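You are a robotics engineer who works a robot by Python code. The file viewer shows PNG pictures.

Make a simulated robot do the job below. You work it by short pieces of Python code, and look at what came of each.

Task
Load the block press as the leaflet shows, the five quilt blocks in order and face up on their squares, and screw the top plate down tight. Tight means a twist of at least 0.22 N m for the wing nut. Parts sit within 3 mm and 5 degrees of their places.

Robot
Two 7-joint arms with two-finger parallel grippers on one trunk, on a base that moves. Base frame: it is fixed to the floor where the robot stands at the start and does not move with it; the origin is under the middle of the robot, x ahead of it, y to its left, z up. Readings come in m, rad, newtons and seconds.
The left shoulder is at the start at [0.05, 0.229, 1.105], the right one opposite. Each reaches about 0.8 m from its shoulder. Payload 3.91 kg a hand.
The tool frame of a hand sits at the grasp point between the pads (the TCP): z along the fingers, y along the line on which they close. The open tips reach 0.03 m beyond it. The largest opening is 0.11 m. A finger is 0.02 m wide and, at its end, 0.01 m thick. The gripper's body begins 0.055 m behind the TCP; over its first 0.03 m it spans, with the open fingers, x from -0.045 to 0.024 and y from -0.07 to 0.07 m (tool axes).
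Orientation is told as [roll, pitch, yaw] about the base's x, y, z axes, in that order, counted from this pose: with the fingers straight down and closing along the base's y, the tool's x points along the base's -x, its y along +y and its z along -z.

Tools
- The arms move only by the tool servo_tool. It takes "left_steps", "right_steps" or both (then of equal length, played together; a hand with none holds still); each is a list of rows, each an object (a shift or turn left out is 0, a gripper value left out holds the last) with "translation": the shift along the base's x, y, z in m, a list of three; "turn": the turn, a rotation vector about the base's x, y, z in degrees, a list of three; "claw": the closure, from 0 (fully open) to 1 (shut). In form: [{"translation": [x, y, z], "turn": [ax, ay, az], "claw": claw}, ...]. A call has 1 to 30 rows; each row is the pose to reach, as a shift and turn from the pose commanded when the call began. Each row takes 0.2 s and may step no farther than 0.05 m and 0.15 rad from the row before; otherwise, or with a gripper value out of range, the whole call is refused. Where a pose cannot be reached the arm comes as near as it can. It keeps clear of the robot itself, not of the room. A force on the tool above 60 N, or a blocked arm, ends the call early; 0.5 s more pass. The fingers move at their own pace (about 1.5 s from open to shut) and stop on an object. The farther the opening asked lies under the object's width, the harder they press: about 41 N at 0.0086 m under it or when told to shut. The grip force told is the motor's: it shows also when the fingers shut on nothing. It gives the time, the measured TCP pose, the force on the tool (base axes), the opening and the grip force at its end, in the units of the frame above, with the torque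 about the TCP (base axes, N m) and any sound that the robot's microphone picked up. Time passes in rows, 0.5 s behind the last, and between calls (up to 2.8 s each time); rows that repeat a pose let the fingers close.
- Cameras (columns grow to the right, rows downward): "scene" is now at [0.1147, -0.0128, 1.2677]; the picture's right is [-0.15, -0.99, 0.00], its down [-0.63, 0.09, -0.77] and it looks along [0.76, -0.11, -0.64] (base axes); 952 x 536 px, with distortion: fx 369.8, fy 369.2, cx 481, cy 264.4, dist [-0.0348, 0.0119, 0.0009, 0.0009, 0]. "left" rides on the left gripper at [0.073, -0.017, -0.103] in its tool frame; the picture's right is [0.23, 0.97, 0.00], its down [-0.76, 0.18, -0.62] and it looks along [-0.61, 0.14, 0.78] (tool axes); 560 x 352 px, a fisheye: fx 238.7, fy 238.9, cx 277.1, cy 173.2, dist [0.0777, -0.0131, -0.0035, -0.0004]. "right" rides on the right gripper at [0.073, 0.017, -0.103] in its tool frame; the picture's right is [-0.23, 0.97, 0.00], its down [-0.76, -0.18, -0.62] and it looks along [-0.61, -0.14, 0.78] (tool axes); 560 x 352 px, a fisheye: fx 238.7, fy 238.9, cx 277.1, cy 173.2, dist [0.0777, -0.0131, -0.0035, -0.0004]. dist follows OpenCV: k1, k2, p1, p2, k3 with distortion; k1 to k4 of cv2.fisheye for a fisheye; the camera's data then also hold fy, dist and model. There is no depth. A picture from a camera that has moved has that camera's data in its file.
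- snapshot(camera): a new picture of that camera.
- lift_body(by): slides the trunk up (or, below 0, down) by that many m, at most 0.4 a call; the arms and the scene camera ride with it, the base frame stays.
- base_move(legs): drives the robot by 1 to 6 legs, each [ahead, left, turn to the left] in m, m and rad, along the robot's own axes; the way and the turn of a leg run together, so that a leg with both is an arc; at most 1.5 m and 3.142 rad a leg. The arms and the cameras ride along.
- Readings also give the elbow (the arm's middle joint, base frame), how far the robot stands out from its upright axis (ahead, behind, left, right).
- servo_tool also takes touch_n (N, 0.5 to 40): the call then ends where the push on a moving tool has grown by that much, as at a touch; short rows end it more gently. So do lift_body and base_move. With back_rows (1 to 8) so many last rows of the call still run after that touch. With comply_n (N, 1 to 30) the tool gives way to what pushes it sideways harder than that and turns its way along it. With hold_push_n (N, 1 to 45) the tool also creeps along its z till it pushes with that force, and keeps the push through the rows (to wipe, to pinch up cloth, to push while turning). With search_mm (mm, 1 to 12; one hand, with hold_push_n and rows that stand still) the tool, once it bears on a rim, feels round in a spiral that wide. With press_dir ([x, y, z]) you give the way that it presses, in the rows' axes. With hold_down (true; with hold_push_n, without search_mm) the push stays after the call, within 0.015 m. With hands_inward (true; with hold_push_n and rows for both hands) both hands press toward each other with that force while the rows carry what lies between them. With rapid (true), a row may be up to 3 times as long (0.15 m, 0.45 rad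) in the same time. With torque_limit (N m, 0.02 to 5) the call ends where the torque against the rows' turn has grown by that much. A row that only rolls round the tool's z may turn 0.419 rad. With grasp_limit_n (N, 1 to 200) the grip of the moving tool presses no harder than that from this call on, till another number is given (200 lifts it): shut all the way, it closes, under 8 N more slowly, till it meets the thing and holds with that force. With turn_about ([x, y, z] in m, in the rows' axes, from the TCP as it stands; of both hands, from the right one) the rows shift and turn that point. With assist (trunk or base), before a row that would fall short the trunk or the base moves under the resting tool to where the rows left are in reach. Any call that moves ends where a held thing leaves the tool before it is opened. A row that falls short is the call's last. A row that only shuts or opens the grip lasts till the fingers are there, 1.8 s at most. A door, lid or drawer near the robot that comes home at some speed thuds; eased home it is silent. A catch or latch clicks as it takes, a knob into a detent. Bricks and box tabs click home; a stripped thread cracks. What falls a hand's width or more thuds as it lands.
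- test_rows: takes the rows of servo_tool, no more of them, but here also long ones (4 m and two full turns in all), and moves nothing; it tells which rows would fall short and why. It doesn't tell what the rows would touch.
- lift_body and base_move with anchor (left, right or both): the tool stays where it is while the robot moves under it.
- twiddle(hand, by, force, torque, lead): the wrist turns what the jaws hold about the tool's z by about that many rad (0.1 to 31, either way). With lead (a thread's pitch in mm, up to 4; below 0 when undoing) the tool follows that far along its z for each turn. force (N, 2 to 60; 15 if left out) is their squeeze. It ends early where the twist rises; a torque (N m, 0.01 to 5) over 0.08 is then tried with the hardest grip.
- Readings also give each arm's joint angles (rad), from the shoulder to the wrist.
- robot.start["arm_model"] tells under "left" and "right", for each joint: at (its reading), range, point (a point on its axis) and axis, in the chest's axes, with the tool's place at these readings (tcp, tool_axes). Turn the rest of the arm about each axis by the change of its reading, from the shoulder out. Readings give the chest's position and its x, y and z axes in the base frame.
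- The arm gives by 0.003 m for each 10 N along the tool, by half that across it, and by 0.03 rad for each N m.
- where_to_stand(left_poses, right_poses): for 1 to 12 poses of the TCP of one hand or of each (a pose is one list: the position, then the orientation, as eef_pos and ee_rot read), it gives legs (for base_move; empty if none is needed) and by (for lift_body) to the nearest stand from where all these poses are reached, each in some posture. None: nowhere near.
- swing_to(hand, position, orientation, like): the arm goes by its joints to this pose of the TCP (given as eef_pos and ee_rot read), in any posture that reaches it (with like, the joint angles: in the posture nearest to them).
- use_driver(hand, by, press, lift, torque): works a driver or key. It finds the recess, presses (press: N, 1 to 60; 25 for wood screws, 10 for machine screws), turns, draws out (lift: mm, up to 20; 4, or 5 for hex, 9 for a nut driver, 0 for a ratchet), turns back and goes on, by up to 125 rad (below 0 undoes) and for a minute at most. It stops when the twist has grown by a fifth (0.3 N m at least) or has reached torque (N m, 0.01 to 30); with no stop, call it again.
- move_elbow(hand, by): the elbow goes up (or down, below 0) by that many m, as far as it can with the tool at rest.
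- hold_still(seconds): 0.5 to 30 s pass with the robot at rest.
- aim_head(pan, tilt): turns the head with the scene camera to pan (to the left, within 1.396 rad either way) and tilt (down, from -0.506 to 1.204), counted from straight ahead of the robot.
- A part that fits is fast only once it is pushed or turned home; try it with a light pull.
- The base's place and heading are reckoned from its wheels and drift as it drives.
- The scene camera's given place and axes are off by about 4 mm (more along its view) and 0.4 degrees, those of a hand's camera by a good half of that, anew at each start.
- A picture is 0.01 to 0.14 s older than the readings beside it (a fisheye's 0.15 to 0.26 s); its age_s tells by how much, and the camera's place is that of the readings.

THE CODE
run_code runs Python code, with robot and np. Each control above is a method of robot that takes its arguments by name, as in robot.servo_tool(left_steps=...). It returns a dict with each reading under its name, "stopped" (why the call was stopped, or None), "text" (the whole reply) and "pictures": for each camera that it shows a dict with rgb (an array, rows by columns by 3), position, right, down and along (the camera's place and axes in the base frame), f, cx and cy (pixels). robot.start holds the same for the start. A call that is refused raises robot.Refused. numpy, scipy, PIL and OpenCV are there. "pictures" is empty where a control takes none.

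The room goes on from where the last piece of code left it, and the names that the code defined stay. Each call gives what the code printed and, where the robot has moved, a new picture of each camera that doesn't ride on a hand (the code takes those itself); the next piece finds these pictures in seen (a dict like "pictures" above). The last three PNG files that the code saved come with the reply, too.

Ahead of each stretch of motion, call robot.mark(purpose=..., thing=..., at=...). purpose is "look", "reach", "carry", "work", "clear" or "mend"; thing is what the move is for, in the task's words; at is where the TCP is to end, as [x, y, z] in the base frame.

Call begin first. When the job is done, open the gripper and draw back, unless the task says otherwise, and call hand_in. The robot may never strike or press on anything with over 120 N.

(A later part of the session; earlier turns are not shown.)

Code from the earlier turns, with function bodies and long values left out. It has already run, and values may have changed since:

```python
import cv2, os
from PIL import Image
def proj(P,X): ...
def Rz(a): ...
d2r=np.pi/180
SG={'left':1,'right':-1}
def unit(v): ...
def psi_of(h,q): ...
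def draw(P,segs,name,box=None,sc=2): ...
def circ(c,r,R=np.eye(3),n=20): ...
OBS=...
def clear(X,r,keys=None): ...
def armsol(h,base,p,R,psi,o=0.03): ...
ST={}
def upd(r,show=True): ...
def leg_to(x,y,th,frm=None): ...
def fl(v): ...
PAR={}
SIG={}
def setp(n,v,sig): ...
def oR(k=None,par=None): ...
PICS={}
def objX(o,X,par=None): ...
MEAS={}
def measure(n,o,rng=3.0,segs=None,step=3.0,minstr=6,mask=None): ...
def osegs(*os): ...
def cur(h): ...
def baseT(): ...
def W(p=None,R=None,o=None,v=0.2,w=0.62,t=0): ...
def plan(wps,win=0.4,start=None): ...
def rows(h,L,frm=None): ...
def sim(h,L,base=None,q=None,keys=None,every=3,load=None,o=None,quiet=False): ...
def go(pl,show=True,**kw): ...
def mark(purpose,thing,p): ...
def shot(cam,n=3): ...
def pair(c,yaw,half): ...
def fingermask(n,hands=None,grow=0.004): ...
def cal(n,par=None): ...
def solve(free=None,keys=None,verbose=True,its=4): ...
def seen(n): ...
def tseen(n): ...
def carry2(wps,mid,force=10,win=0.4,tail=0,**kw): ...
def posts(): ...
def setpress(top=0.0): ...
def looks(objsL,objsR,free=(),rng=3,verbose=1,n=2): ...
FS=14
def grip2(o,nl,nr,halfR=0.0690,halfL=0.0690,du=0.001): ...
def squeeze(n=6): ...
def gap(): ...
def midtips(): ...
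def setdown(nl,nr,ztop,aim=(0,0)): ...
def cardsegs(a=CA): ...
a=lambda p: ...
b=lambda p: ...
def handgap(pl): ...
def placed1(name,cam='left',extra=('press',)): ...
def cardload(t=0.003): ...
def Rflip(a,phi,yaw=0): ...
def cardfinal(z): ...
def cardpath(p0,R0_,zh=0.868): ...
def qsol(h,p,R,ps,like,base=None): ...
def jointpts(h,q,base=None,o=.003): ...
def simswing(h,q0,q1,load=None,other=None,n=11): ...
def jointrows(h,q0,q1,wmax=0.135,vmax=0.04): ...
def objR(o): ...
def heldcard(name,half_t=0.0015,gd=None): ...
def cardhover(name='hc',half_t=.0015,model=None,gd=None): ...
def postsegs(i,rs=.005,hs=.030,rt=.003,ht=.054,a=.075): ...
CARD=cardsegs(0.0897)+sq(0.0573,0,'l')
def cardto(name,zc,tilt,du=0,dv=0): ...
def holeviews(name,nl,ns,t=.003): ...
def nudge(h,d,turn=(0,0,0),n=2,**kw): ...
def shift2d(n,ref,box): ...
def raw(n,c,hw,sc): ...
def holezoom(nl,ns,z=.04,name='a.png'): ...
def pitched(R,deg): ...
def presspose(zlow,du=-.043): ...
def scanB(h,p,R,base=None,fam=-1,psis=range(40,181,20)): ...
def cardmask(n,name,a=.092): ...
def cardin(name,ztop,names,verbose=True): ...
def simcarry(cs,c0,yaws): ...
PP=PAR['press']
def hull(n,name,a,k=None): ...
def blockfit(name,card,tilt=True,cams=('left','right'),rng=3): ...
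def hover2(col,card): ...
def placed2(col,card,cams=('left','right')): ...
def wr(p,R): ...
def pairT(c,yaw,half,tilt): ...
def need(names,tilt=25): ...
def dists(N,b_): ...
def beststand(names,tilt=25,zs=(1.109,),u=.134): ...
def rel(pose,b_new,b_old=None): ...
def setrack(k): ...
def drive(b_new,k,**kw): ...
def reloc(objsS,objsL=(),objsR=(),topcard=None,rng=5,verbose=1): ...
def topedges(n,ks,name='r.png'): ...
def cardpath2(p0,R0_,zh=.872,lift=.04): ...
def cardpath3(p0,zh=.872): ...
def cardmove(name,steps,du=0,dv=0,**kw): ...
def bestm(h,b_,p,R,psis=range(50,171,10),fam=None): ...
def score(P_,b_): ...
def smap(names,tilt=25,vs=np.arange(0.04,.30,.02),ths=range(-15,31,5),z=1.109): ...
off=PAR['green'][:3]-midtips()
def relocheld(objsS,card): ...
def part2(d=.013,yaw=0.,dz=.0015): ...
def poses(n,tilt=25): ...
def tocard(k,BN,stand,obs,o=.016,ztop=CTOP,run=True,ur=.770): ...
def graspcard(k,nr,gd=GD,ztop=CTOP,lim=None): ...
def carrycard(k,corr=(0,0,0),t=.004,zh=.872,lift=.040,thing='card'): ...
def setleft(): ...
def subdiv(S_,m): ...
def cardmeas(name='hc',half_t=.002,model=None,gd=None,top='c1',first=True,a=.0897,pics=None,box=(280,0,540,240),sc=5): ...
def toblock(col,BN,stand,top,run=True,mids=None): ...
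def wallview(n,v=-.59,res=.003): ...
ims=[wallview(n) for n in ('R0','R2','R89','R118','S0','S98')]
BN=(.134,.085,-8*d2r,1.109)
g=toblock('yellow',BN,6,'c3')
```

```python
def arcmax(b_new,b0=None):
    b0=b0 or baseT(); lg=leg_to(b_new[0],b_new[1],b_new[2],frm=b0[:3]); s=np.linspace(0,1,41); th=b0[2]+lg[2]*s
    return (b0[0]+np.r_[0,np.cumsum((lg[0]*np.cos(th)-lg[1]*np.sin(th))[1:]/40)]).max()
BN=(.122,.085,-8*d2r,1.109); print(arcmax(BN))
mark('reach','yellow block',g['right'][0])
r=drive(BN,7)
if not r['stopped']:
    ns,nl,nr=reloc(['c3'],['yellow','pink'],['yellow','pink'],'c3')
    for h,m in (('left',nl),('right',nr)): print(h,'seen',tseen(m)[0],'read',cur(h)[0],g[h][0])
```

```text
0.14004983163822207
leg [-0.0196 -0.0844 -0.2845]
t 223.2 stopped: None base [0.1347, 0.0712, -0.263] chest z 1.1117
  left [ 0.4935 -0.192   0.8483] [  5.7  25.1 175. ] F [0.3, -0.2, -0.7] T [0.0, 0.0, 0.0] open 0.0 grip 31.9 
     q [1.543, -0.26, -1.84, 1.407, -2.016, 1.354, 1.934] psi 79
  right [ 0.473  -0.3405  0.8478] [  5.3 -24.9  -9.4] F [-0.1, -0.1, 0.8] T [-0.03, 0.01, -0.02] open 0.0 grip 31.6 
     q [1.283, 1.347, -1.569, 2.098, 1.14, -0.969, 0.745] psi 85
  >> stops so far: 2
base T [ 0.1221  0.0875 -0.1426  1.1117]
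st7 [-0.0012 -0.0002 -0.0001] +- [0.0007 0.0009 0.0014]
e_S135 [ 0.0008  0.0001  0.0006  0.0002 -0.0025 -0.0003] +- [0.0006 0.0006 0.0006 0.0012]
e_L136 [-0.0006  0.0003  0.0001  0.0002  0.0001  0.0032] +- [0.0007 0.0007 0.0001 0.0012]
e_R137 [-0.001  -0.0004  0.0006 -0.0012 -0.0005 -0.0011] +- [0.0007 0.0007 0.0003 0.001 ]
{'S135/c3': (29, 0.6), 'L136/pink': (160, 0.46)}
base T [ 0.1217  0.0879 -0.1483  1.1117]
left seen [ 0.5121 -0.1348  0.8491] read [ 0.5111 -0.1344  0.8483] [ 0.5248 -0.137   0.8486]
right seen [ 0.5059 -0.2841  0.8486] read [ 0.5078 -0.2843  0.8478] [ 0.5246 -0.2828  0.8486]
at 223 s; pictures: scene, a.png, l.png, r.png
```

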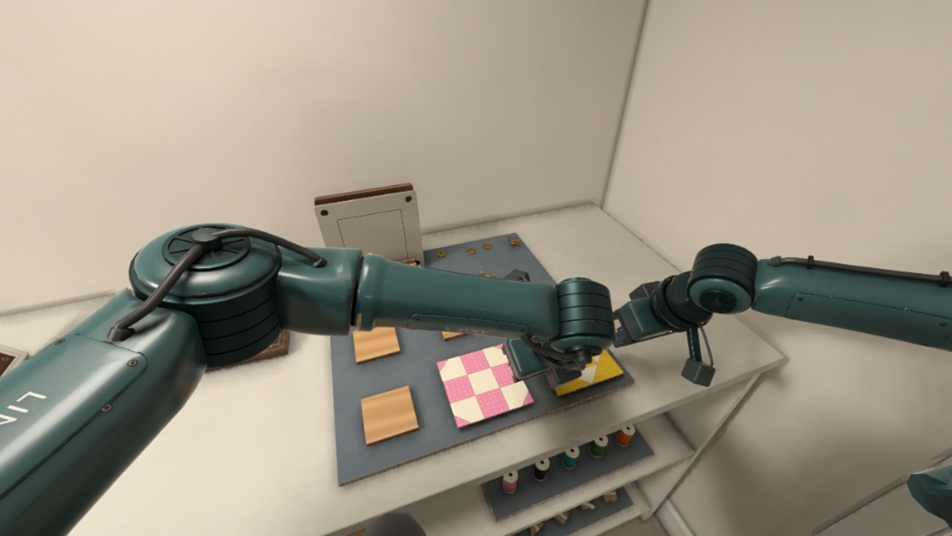

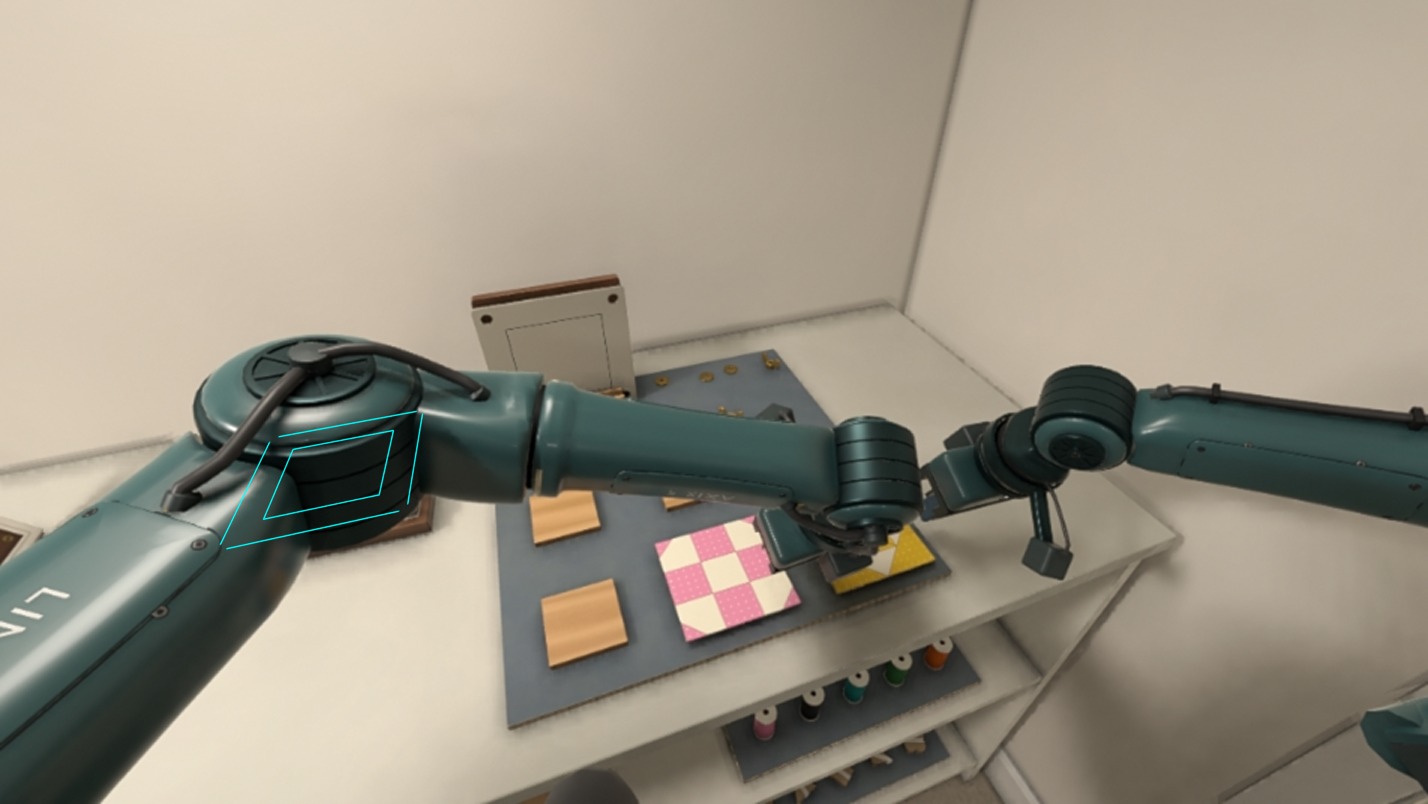

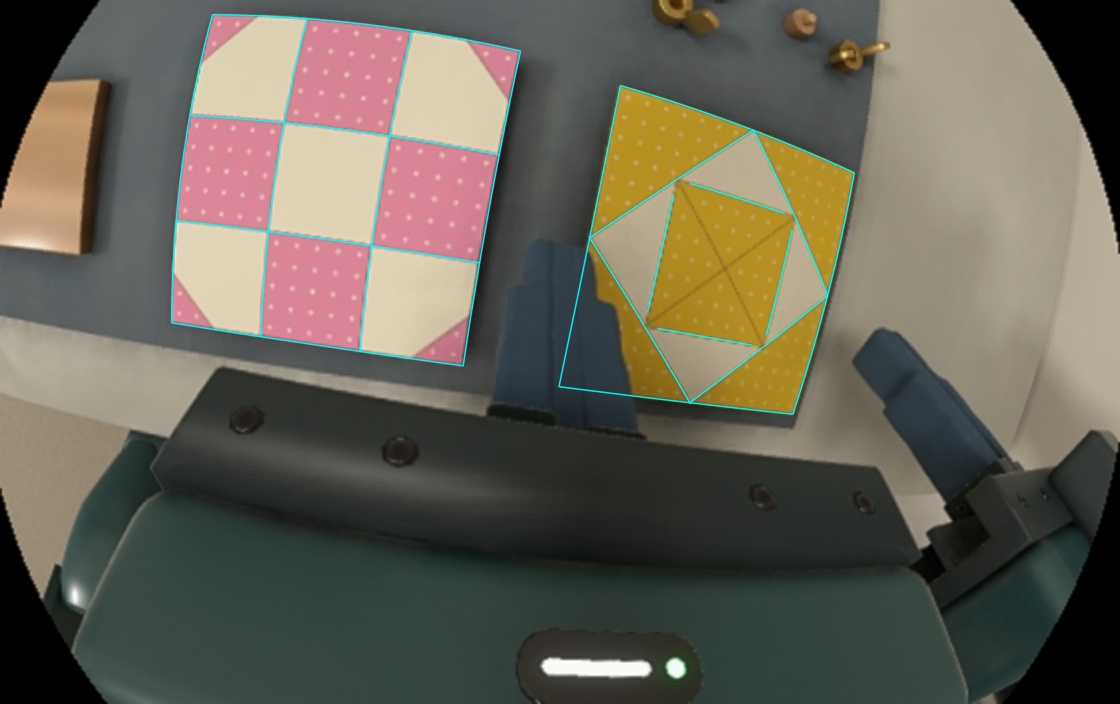

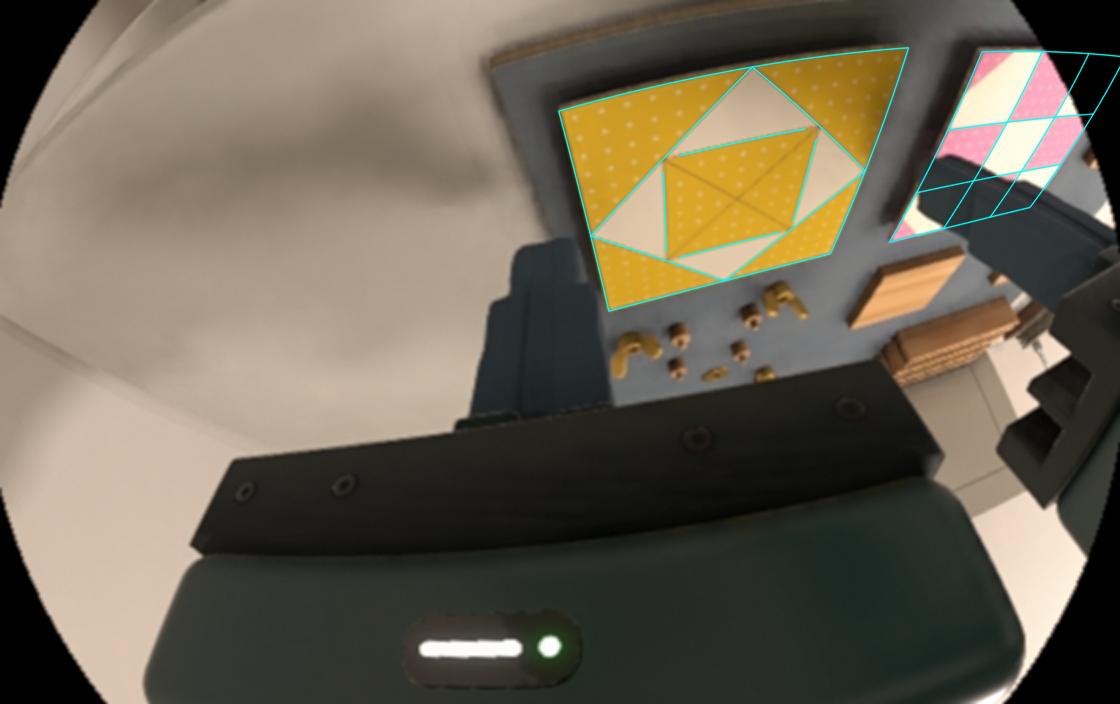

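```python
def pick(col,nl,nr,objsL,objsR,hr=.0698,hl=.0698):
    global off
    mark('reach',col+' block',pair(PAR[col][:3]+[.001,0,-.0038],0,.0694)['right'][0])
    grip2(col,nl,nr,halfR=hr,halfL=hl); print(ST['stopped'])
    if not ST['stopped'] and max(abs(ST[h+'_wrist_force'][2]) for h in SG)<4:
        squeeze(); nl,nr=looks(objsL,objsR,free=[col],verbose=1); off=PAR[col][:3]-midtips(); print('off',off)
        return nl,nr
nl,nr=pick('yellow',nl,nr,['yellow','pink'],['yellow','pink'])
```

```text
gripped at [array([-0.0007, -0.0033,  0.0015]), array([-0.0025,  0.0007,  0.0016])] [[0.5, 0.3, -0.8], [0.0, 0.6, -0.5]]
None
squeeze [[0.6, 15.7, 3.6], [-2.1, -13.9, 2.0]] 0.1348
yellow [ 0.5374 -0.21    0.7974 -0.0007  1.0012] +- [0.     0.     0.0001 0.0009]
e_L138 [ 0.0011  0.0013 -0.0012  0.0004 -0.0002  0.0026] +- [0.0003 0.0003 0.0001 0.0013]
e_R139 [0.0011 0.0017 0.0008 0.0005 0.0003 0.001 ] +- [0.0002 0.0002 0.0003 0.0011]
{'L138/pink': (97, 0.48)}
left seen [ 0.5278 -0.1448  0.8182] read [ 0.5261 -0.1454  0.8198]
right seen [ 0.5259 -0.277   0.8211] read [ 0.5241 -0.2802  0.8209]
off [-0.0005  0.0029  0.0041]
at 227 s; pictures: scene, l.png, r.png
```

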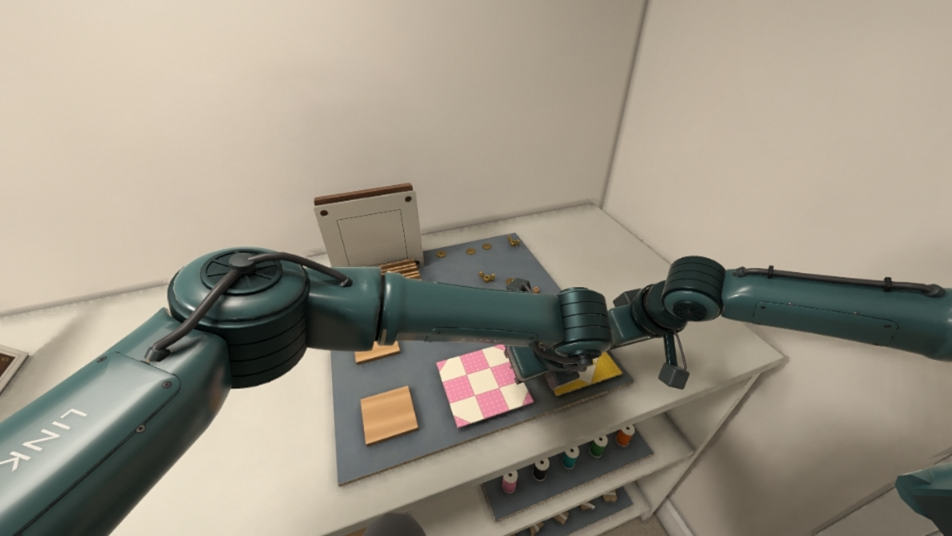

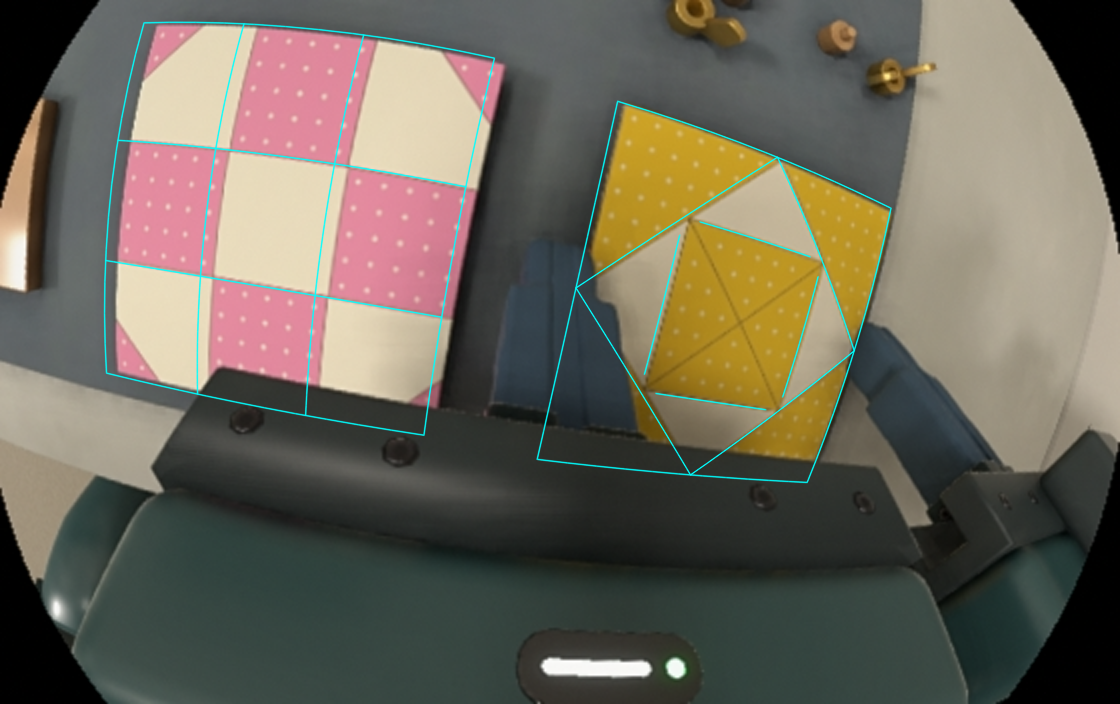

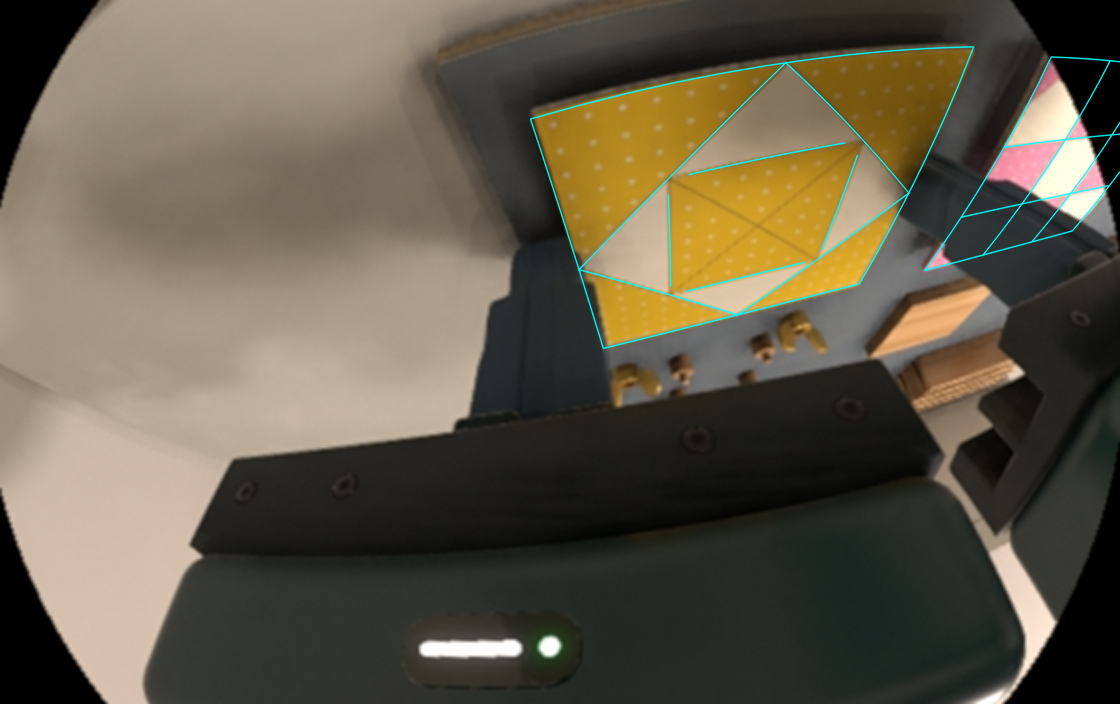

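```python
off=np.array([-.0015,0,.0038]); c0=midtips()+off; b0=baseT(); BN=(.133,.28,-3*d2r); print(c0,arcmax(BN))
dy=PP[3]-PAR['yellow'][3]-(BN[2]-b0[2]); print(np.degrees(dy))
via=rel((np.array([.696,.172,.879]),np.eye(3)),BN)[0]; print(via)
simcarry([c0+[0,0,.018],via],c0,[0,dy*.55])
mark('carry','yellow block',cur('right')[0]+[.696,.172,.879]-c0)
r=carry2([(np.array([0,0,.018]),0.,.035),(via-c0,dy*.55,.046)],c0,force=FS)
print(gap())
if not r['stopped'] and .131<gap()<.137:
    drive(BN,8); print(gap()); relocheld(['pink'],'c3')
nl=shot('left',1); draw(cal(nl),osegs('c3','rim'),'l.png',None,2)
```

```text
[ 0.5364 -0.2129  0.7971] 0.13276926288351723
-7.836597207938165
[ 0.6718 -0.0732  0.879 ]
left 14 rows; margin 0.10 dmax 0.515 {'leaf': (0.379, 13), 'rack': (0.16, 13), 'wall': (0.278, 13), 'rwall': (0.391, 0), 'table': (0.008, 0), 'press': (0.228, 13), 'post0': (0.231, 13), 'post1': (0.297, 12), 'post2': (0.403, 13), 'post3': (0.308, 13), 'rails': (0.096, 13)}
right 14 rows; margin 0.48 dmax 0.437 {'leaf': (0.731, 13), 'rack': (0.203, 13), 'wall': (0.313, 13), 'rwall': (0.082, 0), 'table': (0.008, 0), 'press': (0.352, 13), 'post0': (0.362, 13), 'post1': (0.504, 13), 'post2': (0.546, 13), 'post3': (0.419, 13), 'rails': (0.159, 13)}
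t 232.3 stopped: None base [0.1345, 0.0708, -0.263] chest z 1.1107
  left [ 0.6617 -0.0814  0.901 ] [  4.2  25.2 171.7] F [2.4, 13.4, -0.5] T [0.29, -0.08, 0.1] open 0.0 grip 31.5 
     q [1.637, 0.183, -1.782, 1.445, -1.915, 1.241, 1.463] psi 79
  right [ 0.6364 -0.2139  0.9009] [  4.5 -24.9 -13.8] F [-3.0, -13.6, 0.3] T [-0.31, 0.1, -0.13] open 0.0 grip 31.6 
     q [1.398, 0.66, -1.456, 1.67, 1.114, -1.286, 1.002] psi 96
  >> left joints allow a turn about the tool's z of: [4.363, -2.094]
  >> right joints allow a turn about the tool's z of: [3.142, -4.014]
  >> stops so far: 2
0.1349
leg [-0.0108  0.1946  0.0955]
t 234.7 stopped: None base [0.1612, 0.2655, -0.169] chest z 1.1114
  left [0.7059 0.1615 0.9018] [  4.2  25.2 177.2] F [0.6, 13.9, 0.2] T [0.31, -0.03, 0.13] open 0.0 grip 31.5 
     q [1.637, 0.185, -1.78, 1.447, -1.915, 1.241, 1.463] psi 79
  right [0.6925 0.0279 0.9023] [  4.6 -25.1  -8.3] F [-0.9, -14.3, -0.2] T [-0.3, 0.03, -0.1] open 0.0 grip 31.5 
     q [1.4, 0.66, -1.454, 1.67, 1.114, -1.288, 1.002] psi 96
  >> stops so far: 2
base T [ 0.1294  0.2807 -0.0529  1.1114]
0.1343
st8 [-0.0008 -0.0027  0.0042] +- [0.0009 0.0013 0.002 ]
e_S140 [ 0.      0.0005 -0.0004  0.0016  0.0006  0.0011] +- [0.0006 0.0006 0.0006 0.0012]
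e_L141 [-0.     -0.0011 -0.0007 -0.0011 -0.0007  0.0002] +- [0.0008 0.0008 0.0005 0.0019]
{}
base T [ 0.1301  0.2783 -0.0486  1.1114]
at 235 s; pictures: scene, l.png
```

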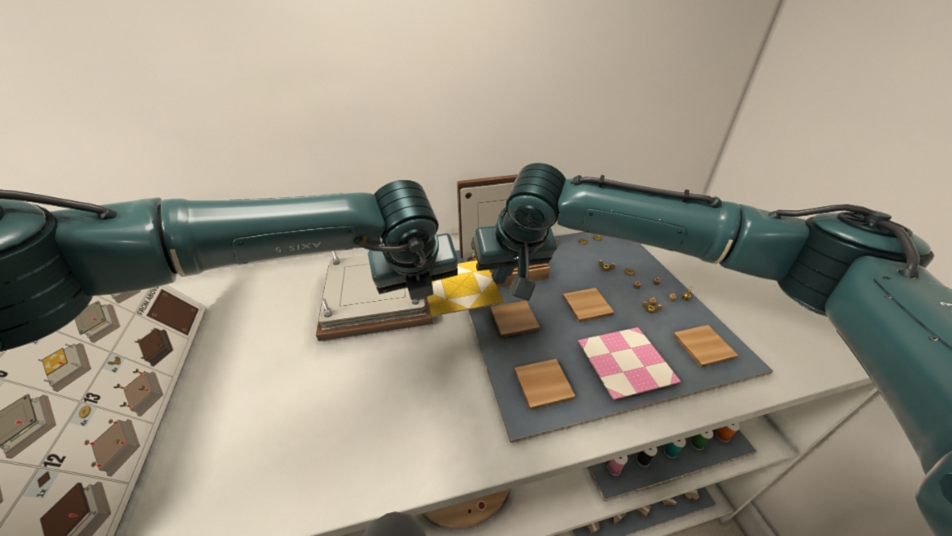

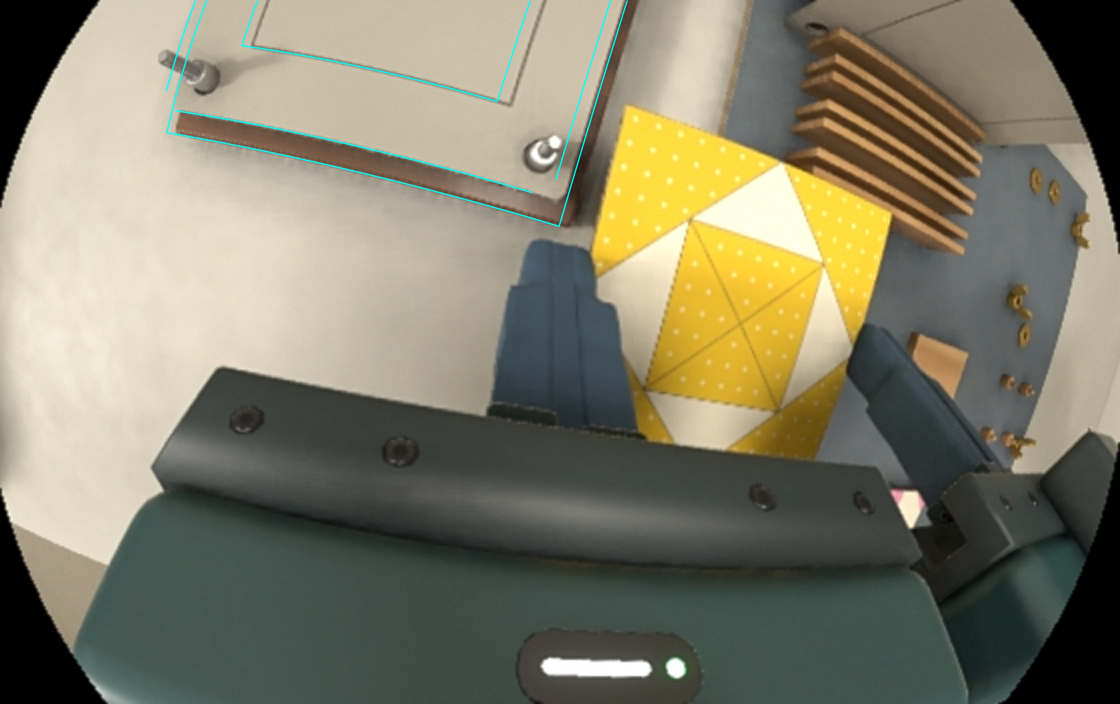

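```python
ns=shot('scene',3); print(PICS[ns].get('age_s'),PICS[nl].get('age_s'))
draw(cal(ns),osegs('c3','rim','pink','riser'),'a.png',(300,230,700,420),3.5)
```

```text
0.049 0.208
at 235 s; pictures: a.png
```

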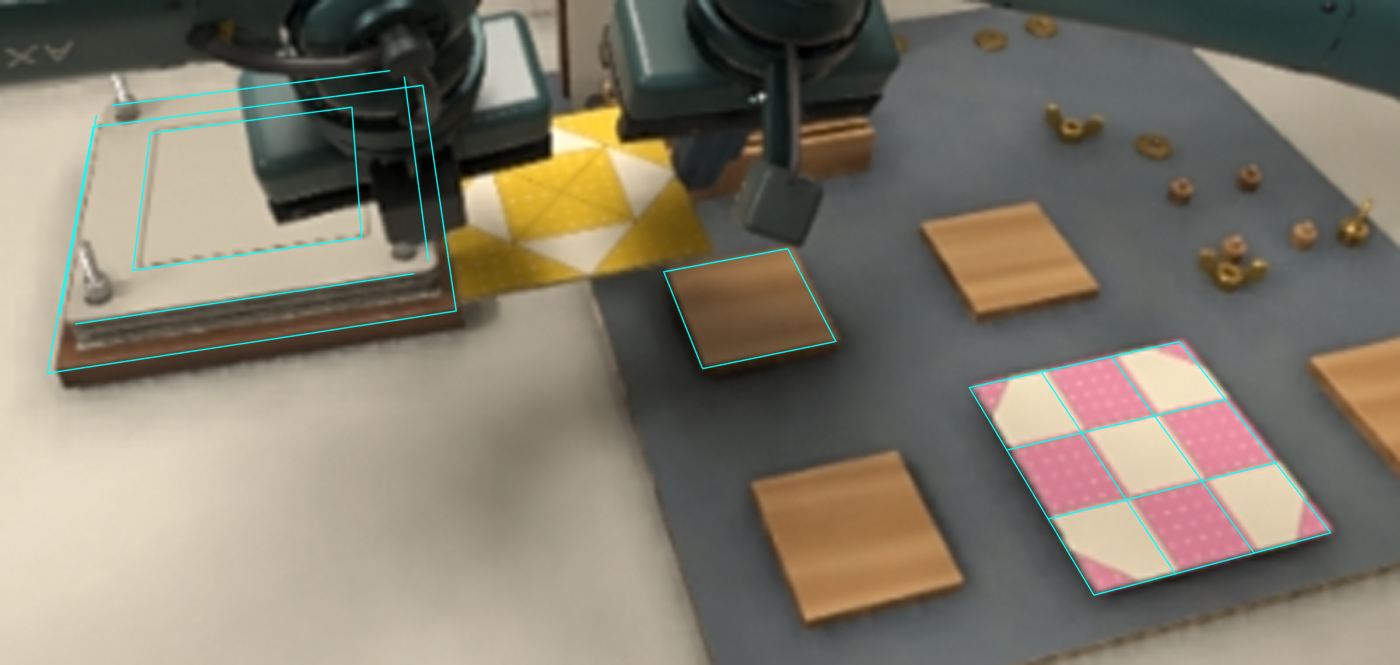

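```python
def relocheld(objsS,card,pics=None):
    m=midtips()+off; setp('held',[*m,PP[3],1.002,0,0],[.01]*7)
    ns,nl=pics or (shot('scene',3),shot('left',3)); SIG['e_'+nl][:]=[.002]*3+[.003]*3
    for n in (ns,nl): fingermask(n)
    for it in range(3):
        for o in objsS: measure(ns,o,(5,3,2)[it],mask=PICS[ns]['mask'])
        measure(ns,card,(4,3,2)[it],mask=PICS[ns]['mask'],minstr=3,segs=[s for s in CARD if s[2]=='l'])
        solve(['st%d'%CUR,'e_'+ns],keys=[k for k in MEAS if k[0]==ns],verbose=0)
    for it in range(3):
        k=hull(nl,'held',.066); measure(nl,card,(6,3,1.5)[it],mask=k,minstr=4,segs=[s for s in CARD if s[2]=='l']); 
        if it: measure(nl,'rim',2,mask=hull(nl,card,.091,k),minstr=8)
        solve(['st%d'%CUR,'e_'+ns,'e_'+nl],keys=[k for k in MEAS if k[0] in(ns,nl)],verbose=it==2)
    print('base T',np.round(baseT(),4)); draw(cal(nl),osegs(card,'rim'),'l.png',None,2); draw(cal(ns),osegs(card,'rim',*objsS),'a.png',(300,230,700,420),3.5)
for k in [k for k in MEAS if k[0] in('S140','L141')]: del MEAS[k]
relocheld(['pink','riser'],'c3',(ns,nl))
```

```text
st8 [-0.0022 -0.0015  0.0076] +- [0.0009 0.0013 0.0017]
e_S143 [-0.0002 -0.0003 -0.0001  0.0002 -0.0004 -0.0002] +- [0.0007 0.0007 0.0005 0.0012]
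e_L142 [ 0.0015  0.0025 -0.0007 -0.0012 -0.0023 -0.0018] +- [0.001  0.0011 0.0005 0.0026]
{}
base T [ 0.1285  0.2794 -0.0452  1.1114]
at 235 s; pictures: l.png, a.png
```

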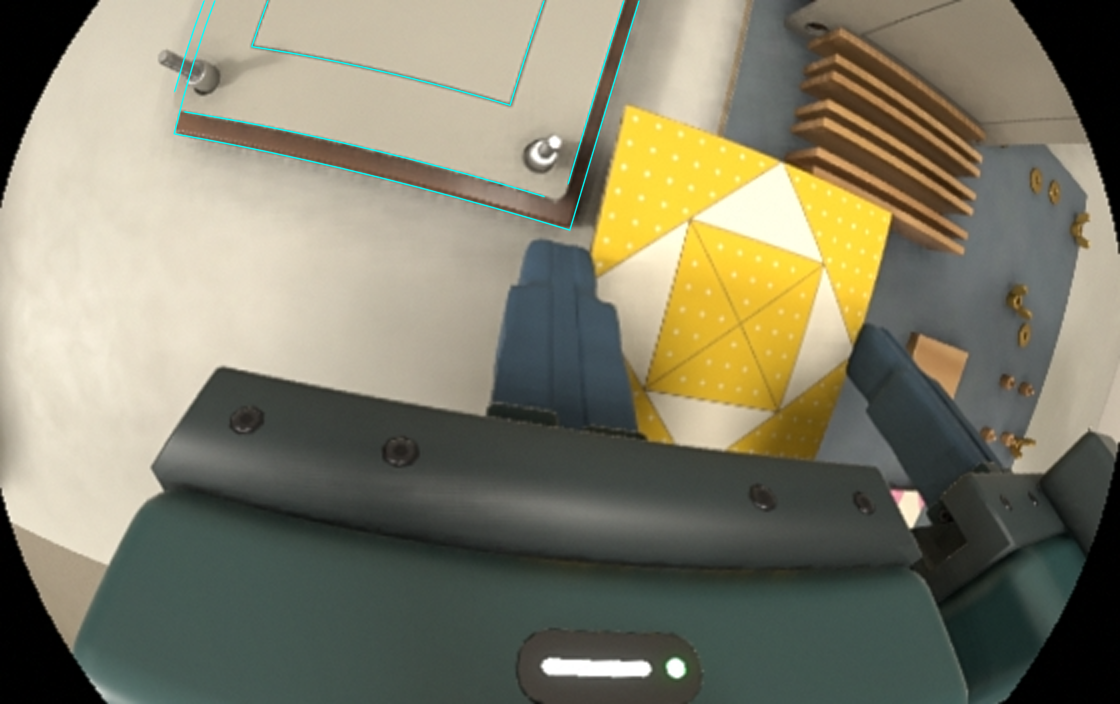

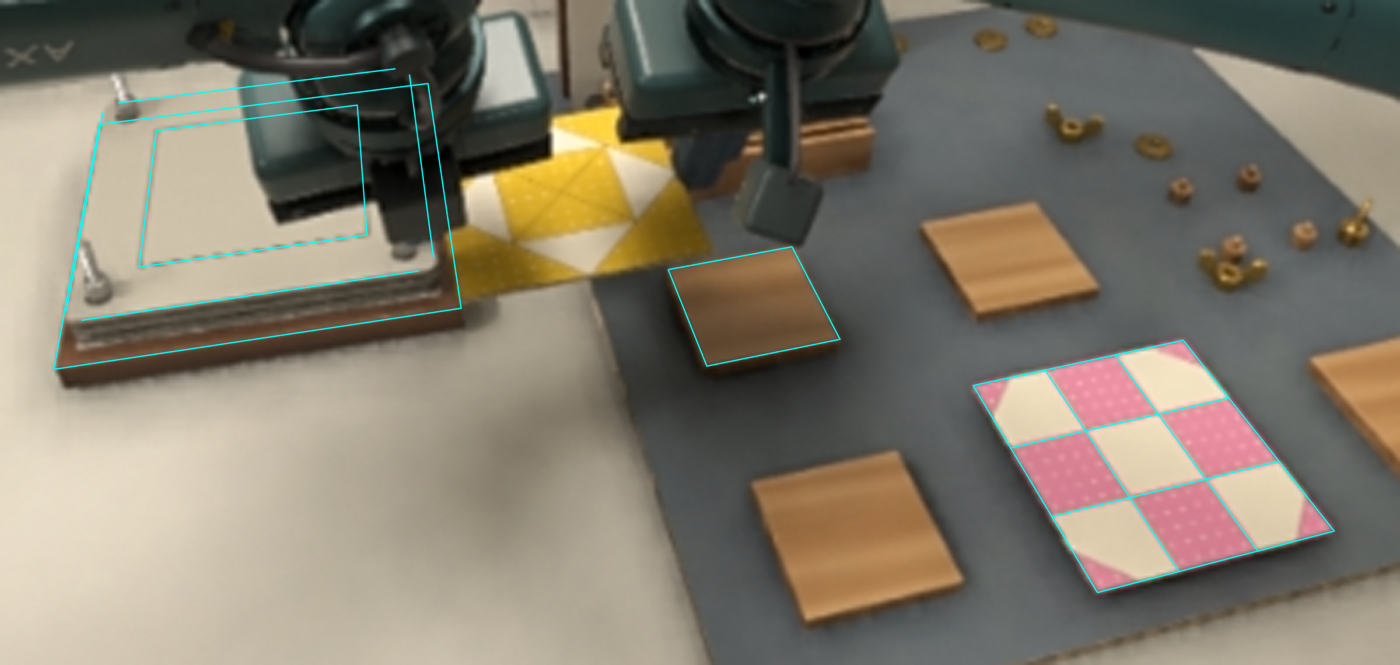

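```python
def tipyaw():
    d=(cur('left')[0]+.03*cur('left')[1][:,2])-(cur('right')[0]+.03*cur('right')[1][:,2]); return np.arctan2(-d[0],d[1])
m=midtips()+off; y_=tipyaw(); print(m,np.degrees(y_))
byaw=PAR['yellow'][3]+dy*.55+(baseT()[2]-b0[2]); print(np.degrees(byaw)); d2=PP[3]-byaw
tg=np.r_[PP[:2]+[.001,-.001],.877]
simcarry([tg,tg-[0,0,.05]],m,[d2,d2])
mark('carry','yellow block',cur('right')[0]+tg-m-[0,0,.038])
r=carry2([(tg-m,d2,.045),(tg-m-[0,0,.038],d2,.045)],m,force=FS,tail=2)
print(gap())
nl,nr=hover2('yellow','c3')
```

```text
[0.6937 0.1773 0.8788] 1.2890462184446967
1.5785746143176589
left 15 rows; margin 0.59 dmax 0.555 {'leaf': (0.133, 14), 'rack': (0.176, 4), 'wall': (0.138, 12), 'rwall': (0.783, 0), 'table': (0.034, 14), 'press': (-0.0, 14), 'post0': (0.027, 2), 'post1': (0.041, 14), 'post2': (0.058, 12), 'post3': (0.128, 7), 'rails': (0.153, 0)}
right 14 rows; margin 0.32 dmax 0.593 {'leaf': (0.347, 13), 'rack': (0.09, 9), 'wall': (0.167, 11), 'rwall': (0.397, 0), 'table': (0.034, 13), 'press': (0.0, 13), 'post0': (0.041, 13), 'post1': (0.102, 13), 'post2': (0.14, 13), 'post3': (0.059, 13), 'rails': (0.073, 2)}
t 240.8 stopped: None base [0.1613, 0.2658, -0.169] chest z 1.1114
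  left [0.846  0.2913 0.8625] [  4.2  25.  173.6] F [2.1, 13.9, -0.5] T [0.3, -0.07, 0.16] open 0.0 grip 31.2 
     q [1.508, 0.354, -1.733, 1.028, -1.794, 1.016, 0.812] psi 82
  right [0.8279 0.1585 0.8625] [  4.  -25.2 -12. ] F [-2.4, -14.1, -0.2] T [-0.35, 0.04, -0.13] open 0.0 grip 31.5 
     q [1.382, -0.084, -1.426, 0.632, 1.066, -1.148, 0.799] psi 102
  >> left_mean force: [2.17, 13.96, -0.24]
  >> right_mean force: [-2.09, -14.0, 0.1]
  >> left joints allow a turn about the tool's z of: [3.665, -2.269]
  >> right joints allow a turn about the tool's z of: [2.269, -3.84]
  >> stops so far: 2
0.134
held [ 0.8148  0.322   0.8384 -0.0345  1.0015 -0.0041  0.0068] +- [0.0001 0.0001 0.0002 0.0023]
e_L144 [ 0.0003  0.001  -0.0009 -0.0019  0.0013  0.0004] +- [0.0003 0.0002 0.0003 0.0015]
e_R145 [ 0.0005 -0.0007  0.0007  0.0016 -0.0008 -0.0006] +- [0.0002 0.0003 0.0002 0.0014]
{}
held - press : mm [ 0.5 -0.9 40.6] deg 0.38
held - c3 : mm [ 1.2 -1.8 20.5] deg 0.34
lowest tips [np.float64(0.8287), np.float64(0.8297)]
at 241 s; pictures: scene, l.png, r.png
```

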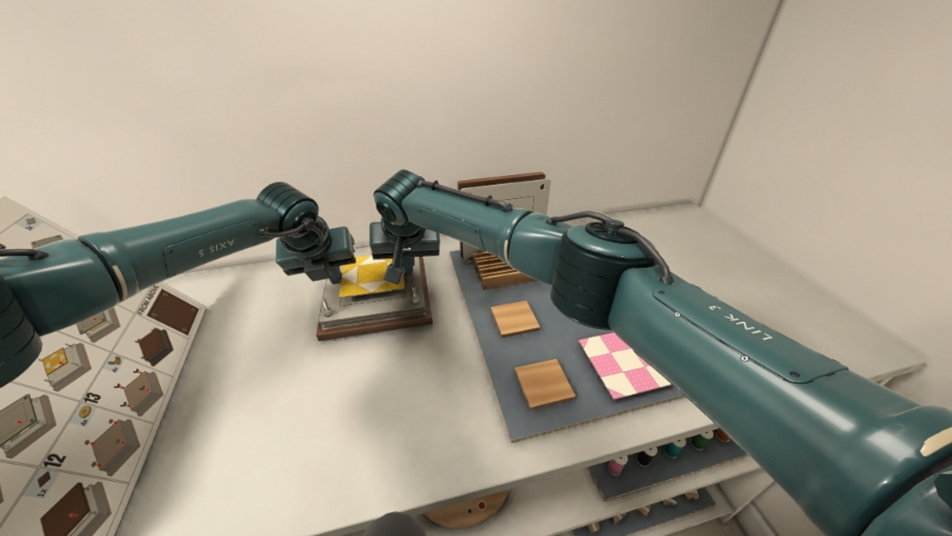

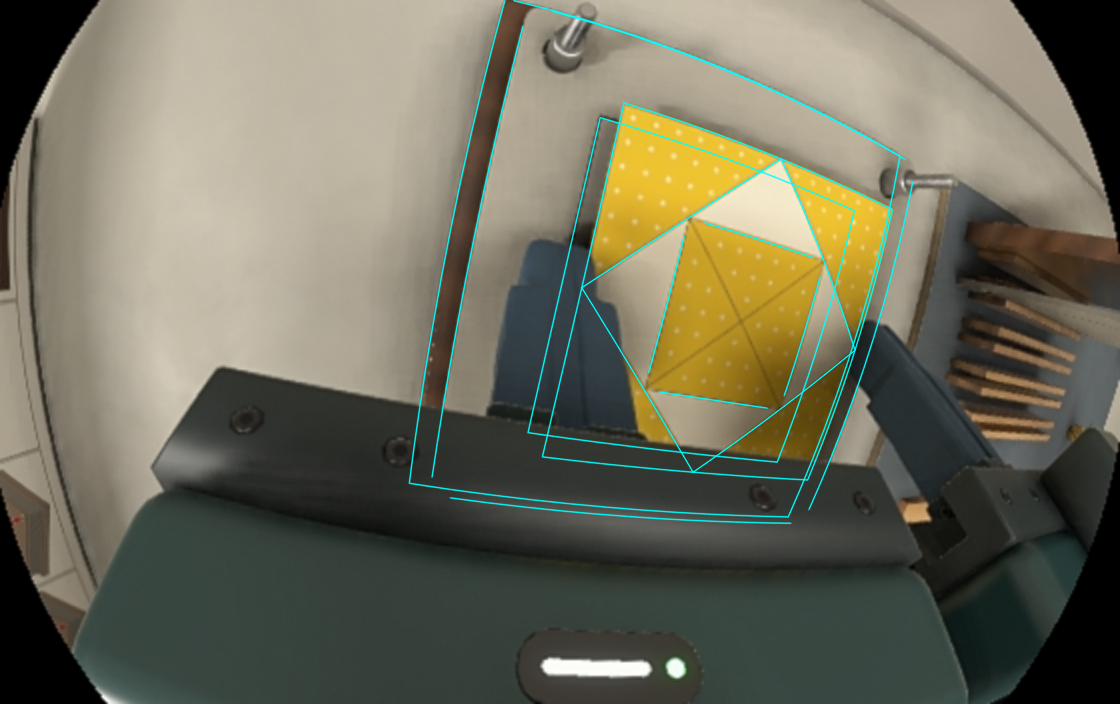

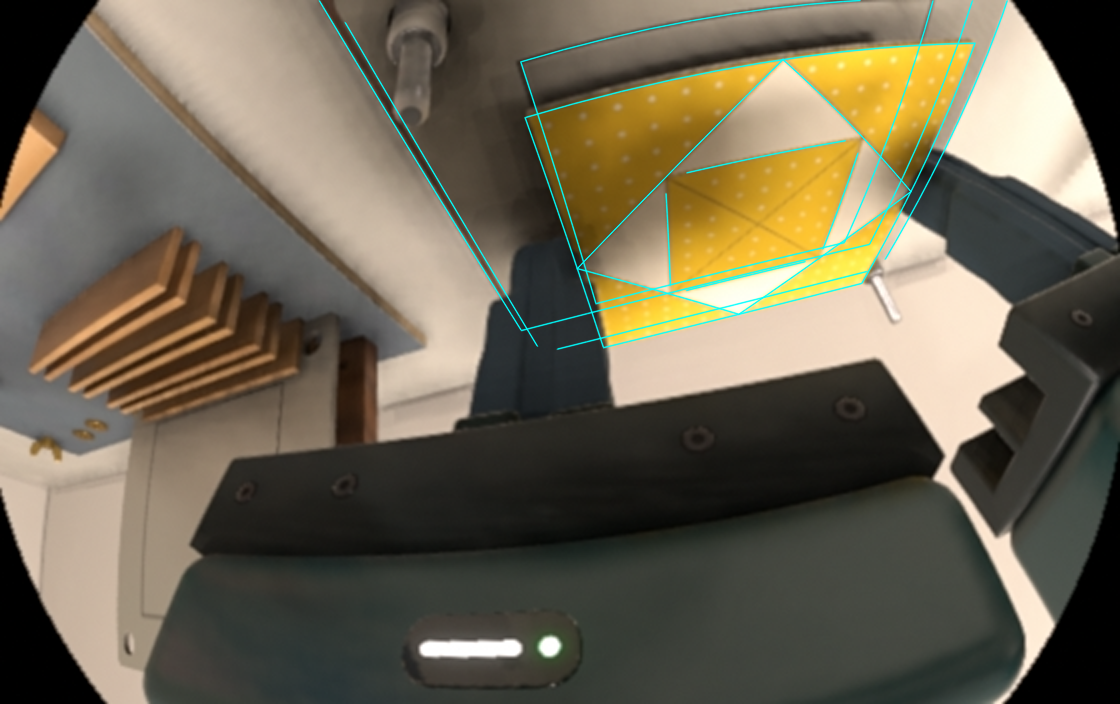

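```python
def putdown(col,card,nl,nr,aim=(.0013,.0011)):
    mark('carry',col+' block',cur('right')[0]+[0,0,-.010])
    setdown(nl,nr,PAR[card][2]+.0006,aim=aim)
    mark('clear',col+' block',cur('right')[0]+[0,-.008,.0015])
    e=oR().T@Rz(PP[3])@[0,1,0]; fr=(.45,.8,1,1,1); d=.0135; dz=.0015
    upd(robot.servo_tool(left_steps=[{'translation':fl(e*d*f+[0,0,dz*f])} for f in fr],right_steps=[{'translation':fl(-e*d*f+[0,0,dz*f])} for f in fr]),False)
    print(gap()); return placed2(col,card)
nl,nr=putdown('yellow','c3',nl,nr)
```

```text
shift [ 0.0008  0.002  -0.0095]
t 242.4 stopped: None base [0.1613, 0.2658, -0.169] chest z 1.1114
  left [0.849  0.2933 0.8529] [  4.   24.8 172.6] F [1.9, 14.4, 0.4] T [0.28, -0.08, 0.14] open 0.0 grip 31.7 
     q [1.491, 0.347, -1.733, 1.0, -1.789, 1.002, 0.778] psi 82
  right [0.8294 0.1602 0.8527] [  4.  -25.2 -12.1] F [-2.8, -14.3, 0.0] T [-0.31, 0.05, -0.11] open 0.0 grip 32.0 
     q [1.367, -0.105, -1.426, 0.592, 1.061, -1.127, 0.789] psi 102
  >> left joints allow a turn about the tool's z of: [3.665, -2.269]
  >> right joints allow a turn about the tool's z of: [2.269, -3.84]
  >> stops so far: 2
0.1417
yellow_in [ 0.8131  0.3235  0.8204 -0.0489  1.0016] +- [0.0002 0.0001 0.0002 0.0023]
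e_L146 [ 0.0013  0.001   0.0002 -0.0004  0.0002 -0.0003] +- [0.0004 0.0003 0.0003 0.0015]
e_R147 [-0.0007 -0.0001  0.0004  0.0008 -0.0013  0.0007] +- [0.0002 0.0003 0.0002 0.0013]
{'R147/c3': (17, 0.46)}
yellow_in - press : mm [-1.2  0.6 22.7] deg -0.45
yellow_in - c3 : mm [-0.5 -0.3  2.6] deg -0.48
at 244 s; pictures: scene, l.png, r.png
```

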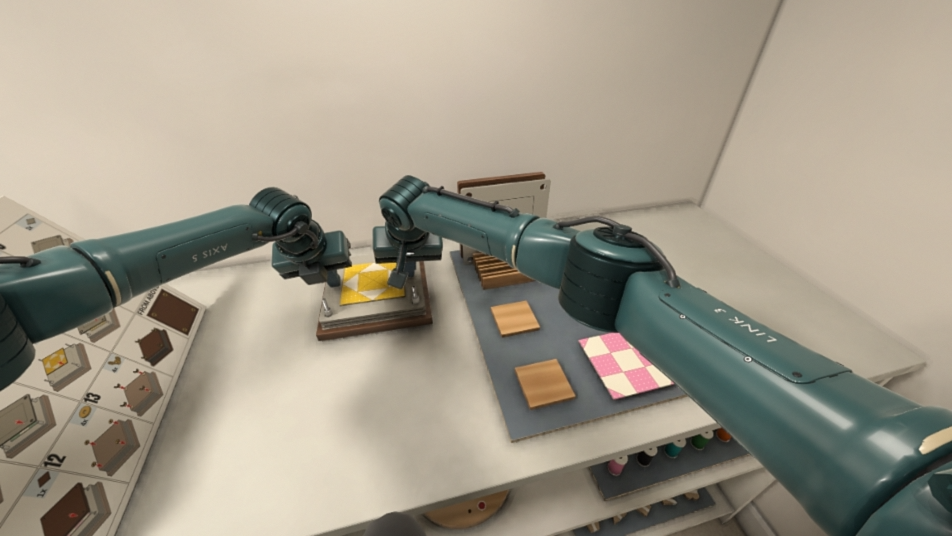

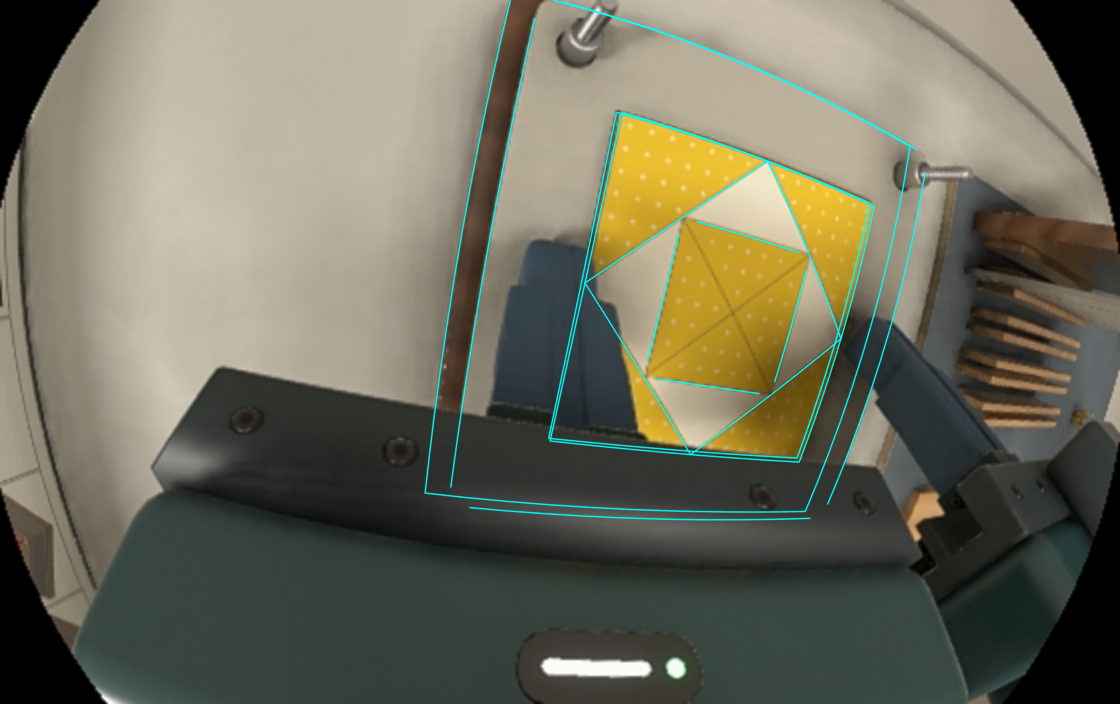

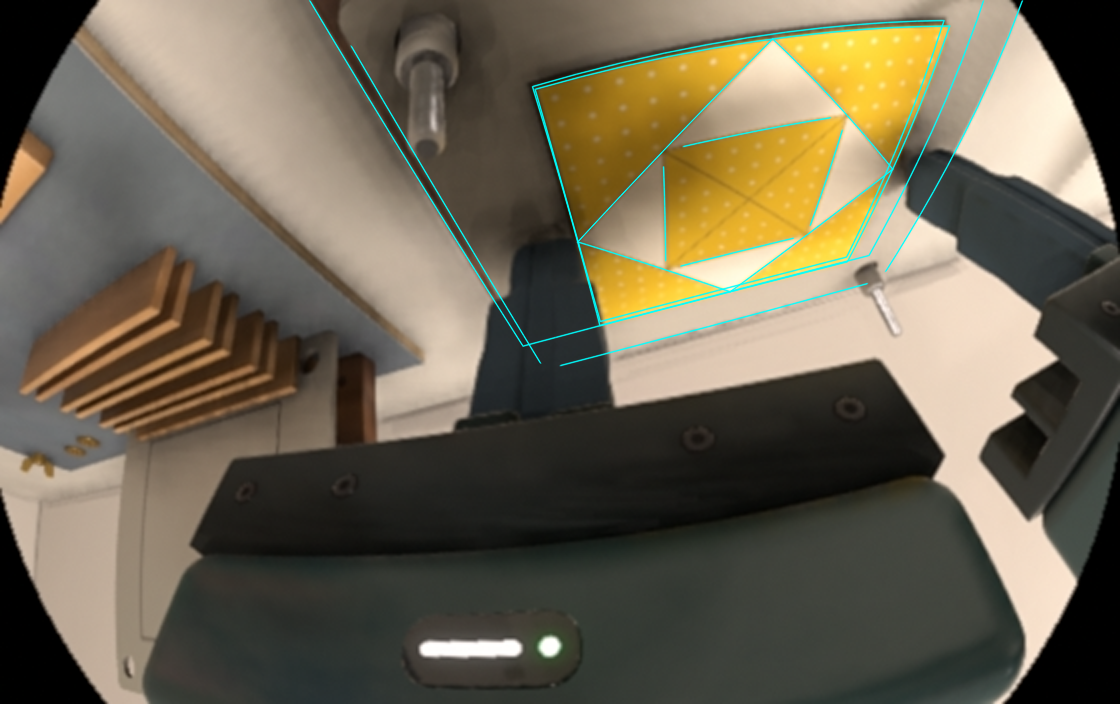

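```python
P0=posts()
for i in range(4): setp('p%d'%i,[*P0[i],0,1],[.003,.003,1e-5,1e-5,1e-5])
def silh(n,i,r,z0,z1):
    P=cal(n); d=unit((PAR['p%d'%i][:3]-P['position'])*[1,1,0]); t=np.array([-d[1],d[0],0]); D=np.linalg.norm((PAR['p%d'%i][:3]-P['position'])[:2]); s=r/D
    return [(tuple(sg*t*r*np.sqrt(1-s*s)-d*r*s+[0,0,z0]),tuple(sg*t*r*np.sqrt(1-s*s)-d*r*s+[0,0,z1]),'e') for sg in (1,-1)]
use={0:['R84','R86','R110','R115','R145','R147','L77','L47','R26'],1:['L77','L108','L142','L47','L130','L96'],2:['L83','L85','L109','L114','L144','L146','L44','L130','L96','R84','R86','R147','R115'],3:['L83','L85','L109','L114','L144','L146','L77','L44']}
items=[]
for i in range(4):
    for n in use[i]:
        if n not in PICS: continue
        P=cal(n); c=proj(P,P0[i]+[0,0,.038])[0]; sc_=np.linalg.norm(P['position']-P0[i]-[0,0,.038]); hw=int(np.clip(.028*240/sc_,20,70))
        x0=int(np.clip(c[0]-hw,0,560-2*hw)); y0=int(np.clip(c[1]-hw,0,352-2*hw))
        S_=[tuple(objX('p%d'%i,[a_,b_])) for a_,b_,t in silh(n,i,.003,.032,.053)+silh(n,i,.006,.02,.030)]+circ(P0[i]+[0,0,.055],.0022)
        draw(P,S_,'tmp.jpg',(x0,y0,x0+2*hw,y0+2*hw),210/(2*hw)); im=cv2.resize(np.array(Image.open('tmp.jpg')),(210,210)); cv2.putText(im,'%s p%d'%(n,i),(2,12),0,.45,(255,0,0),1); items.append(im)
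while len(items)%8: items.append(items[0]*0)
Image.fromarray(np.vstack([np.hstack(items[i:i+8]) for i in range(0,len(items),8)])).save('a.png')
```

```text
at 244 s; pictures: a.png
```

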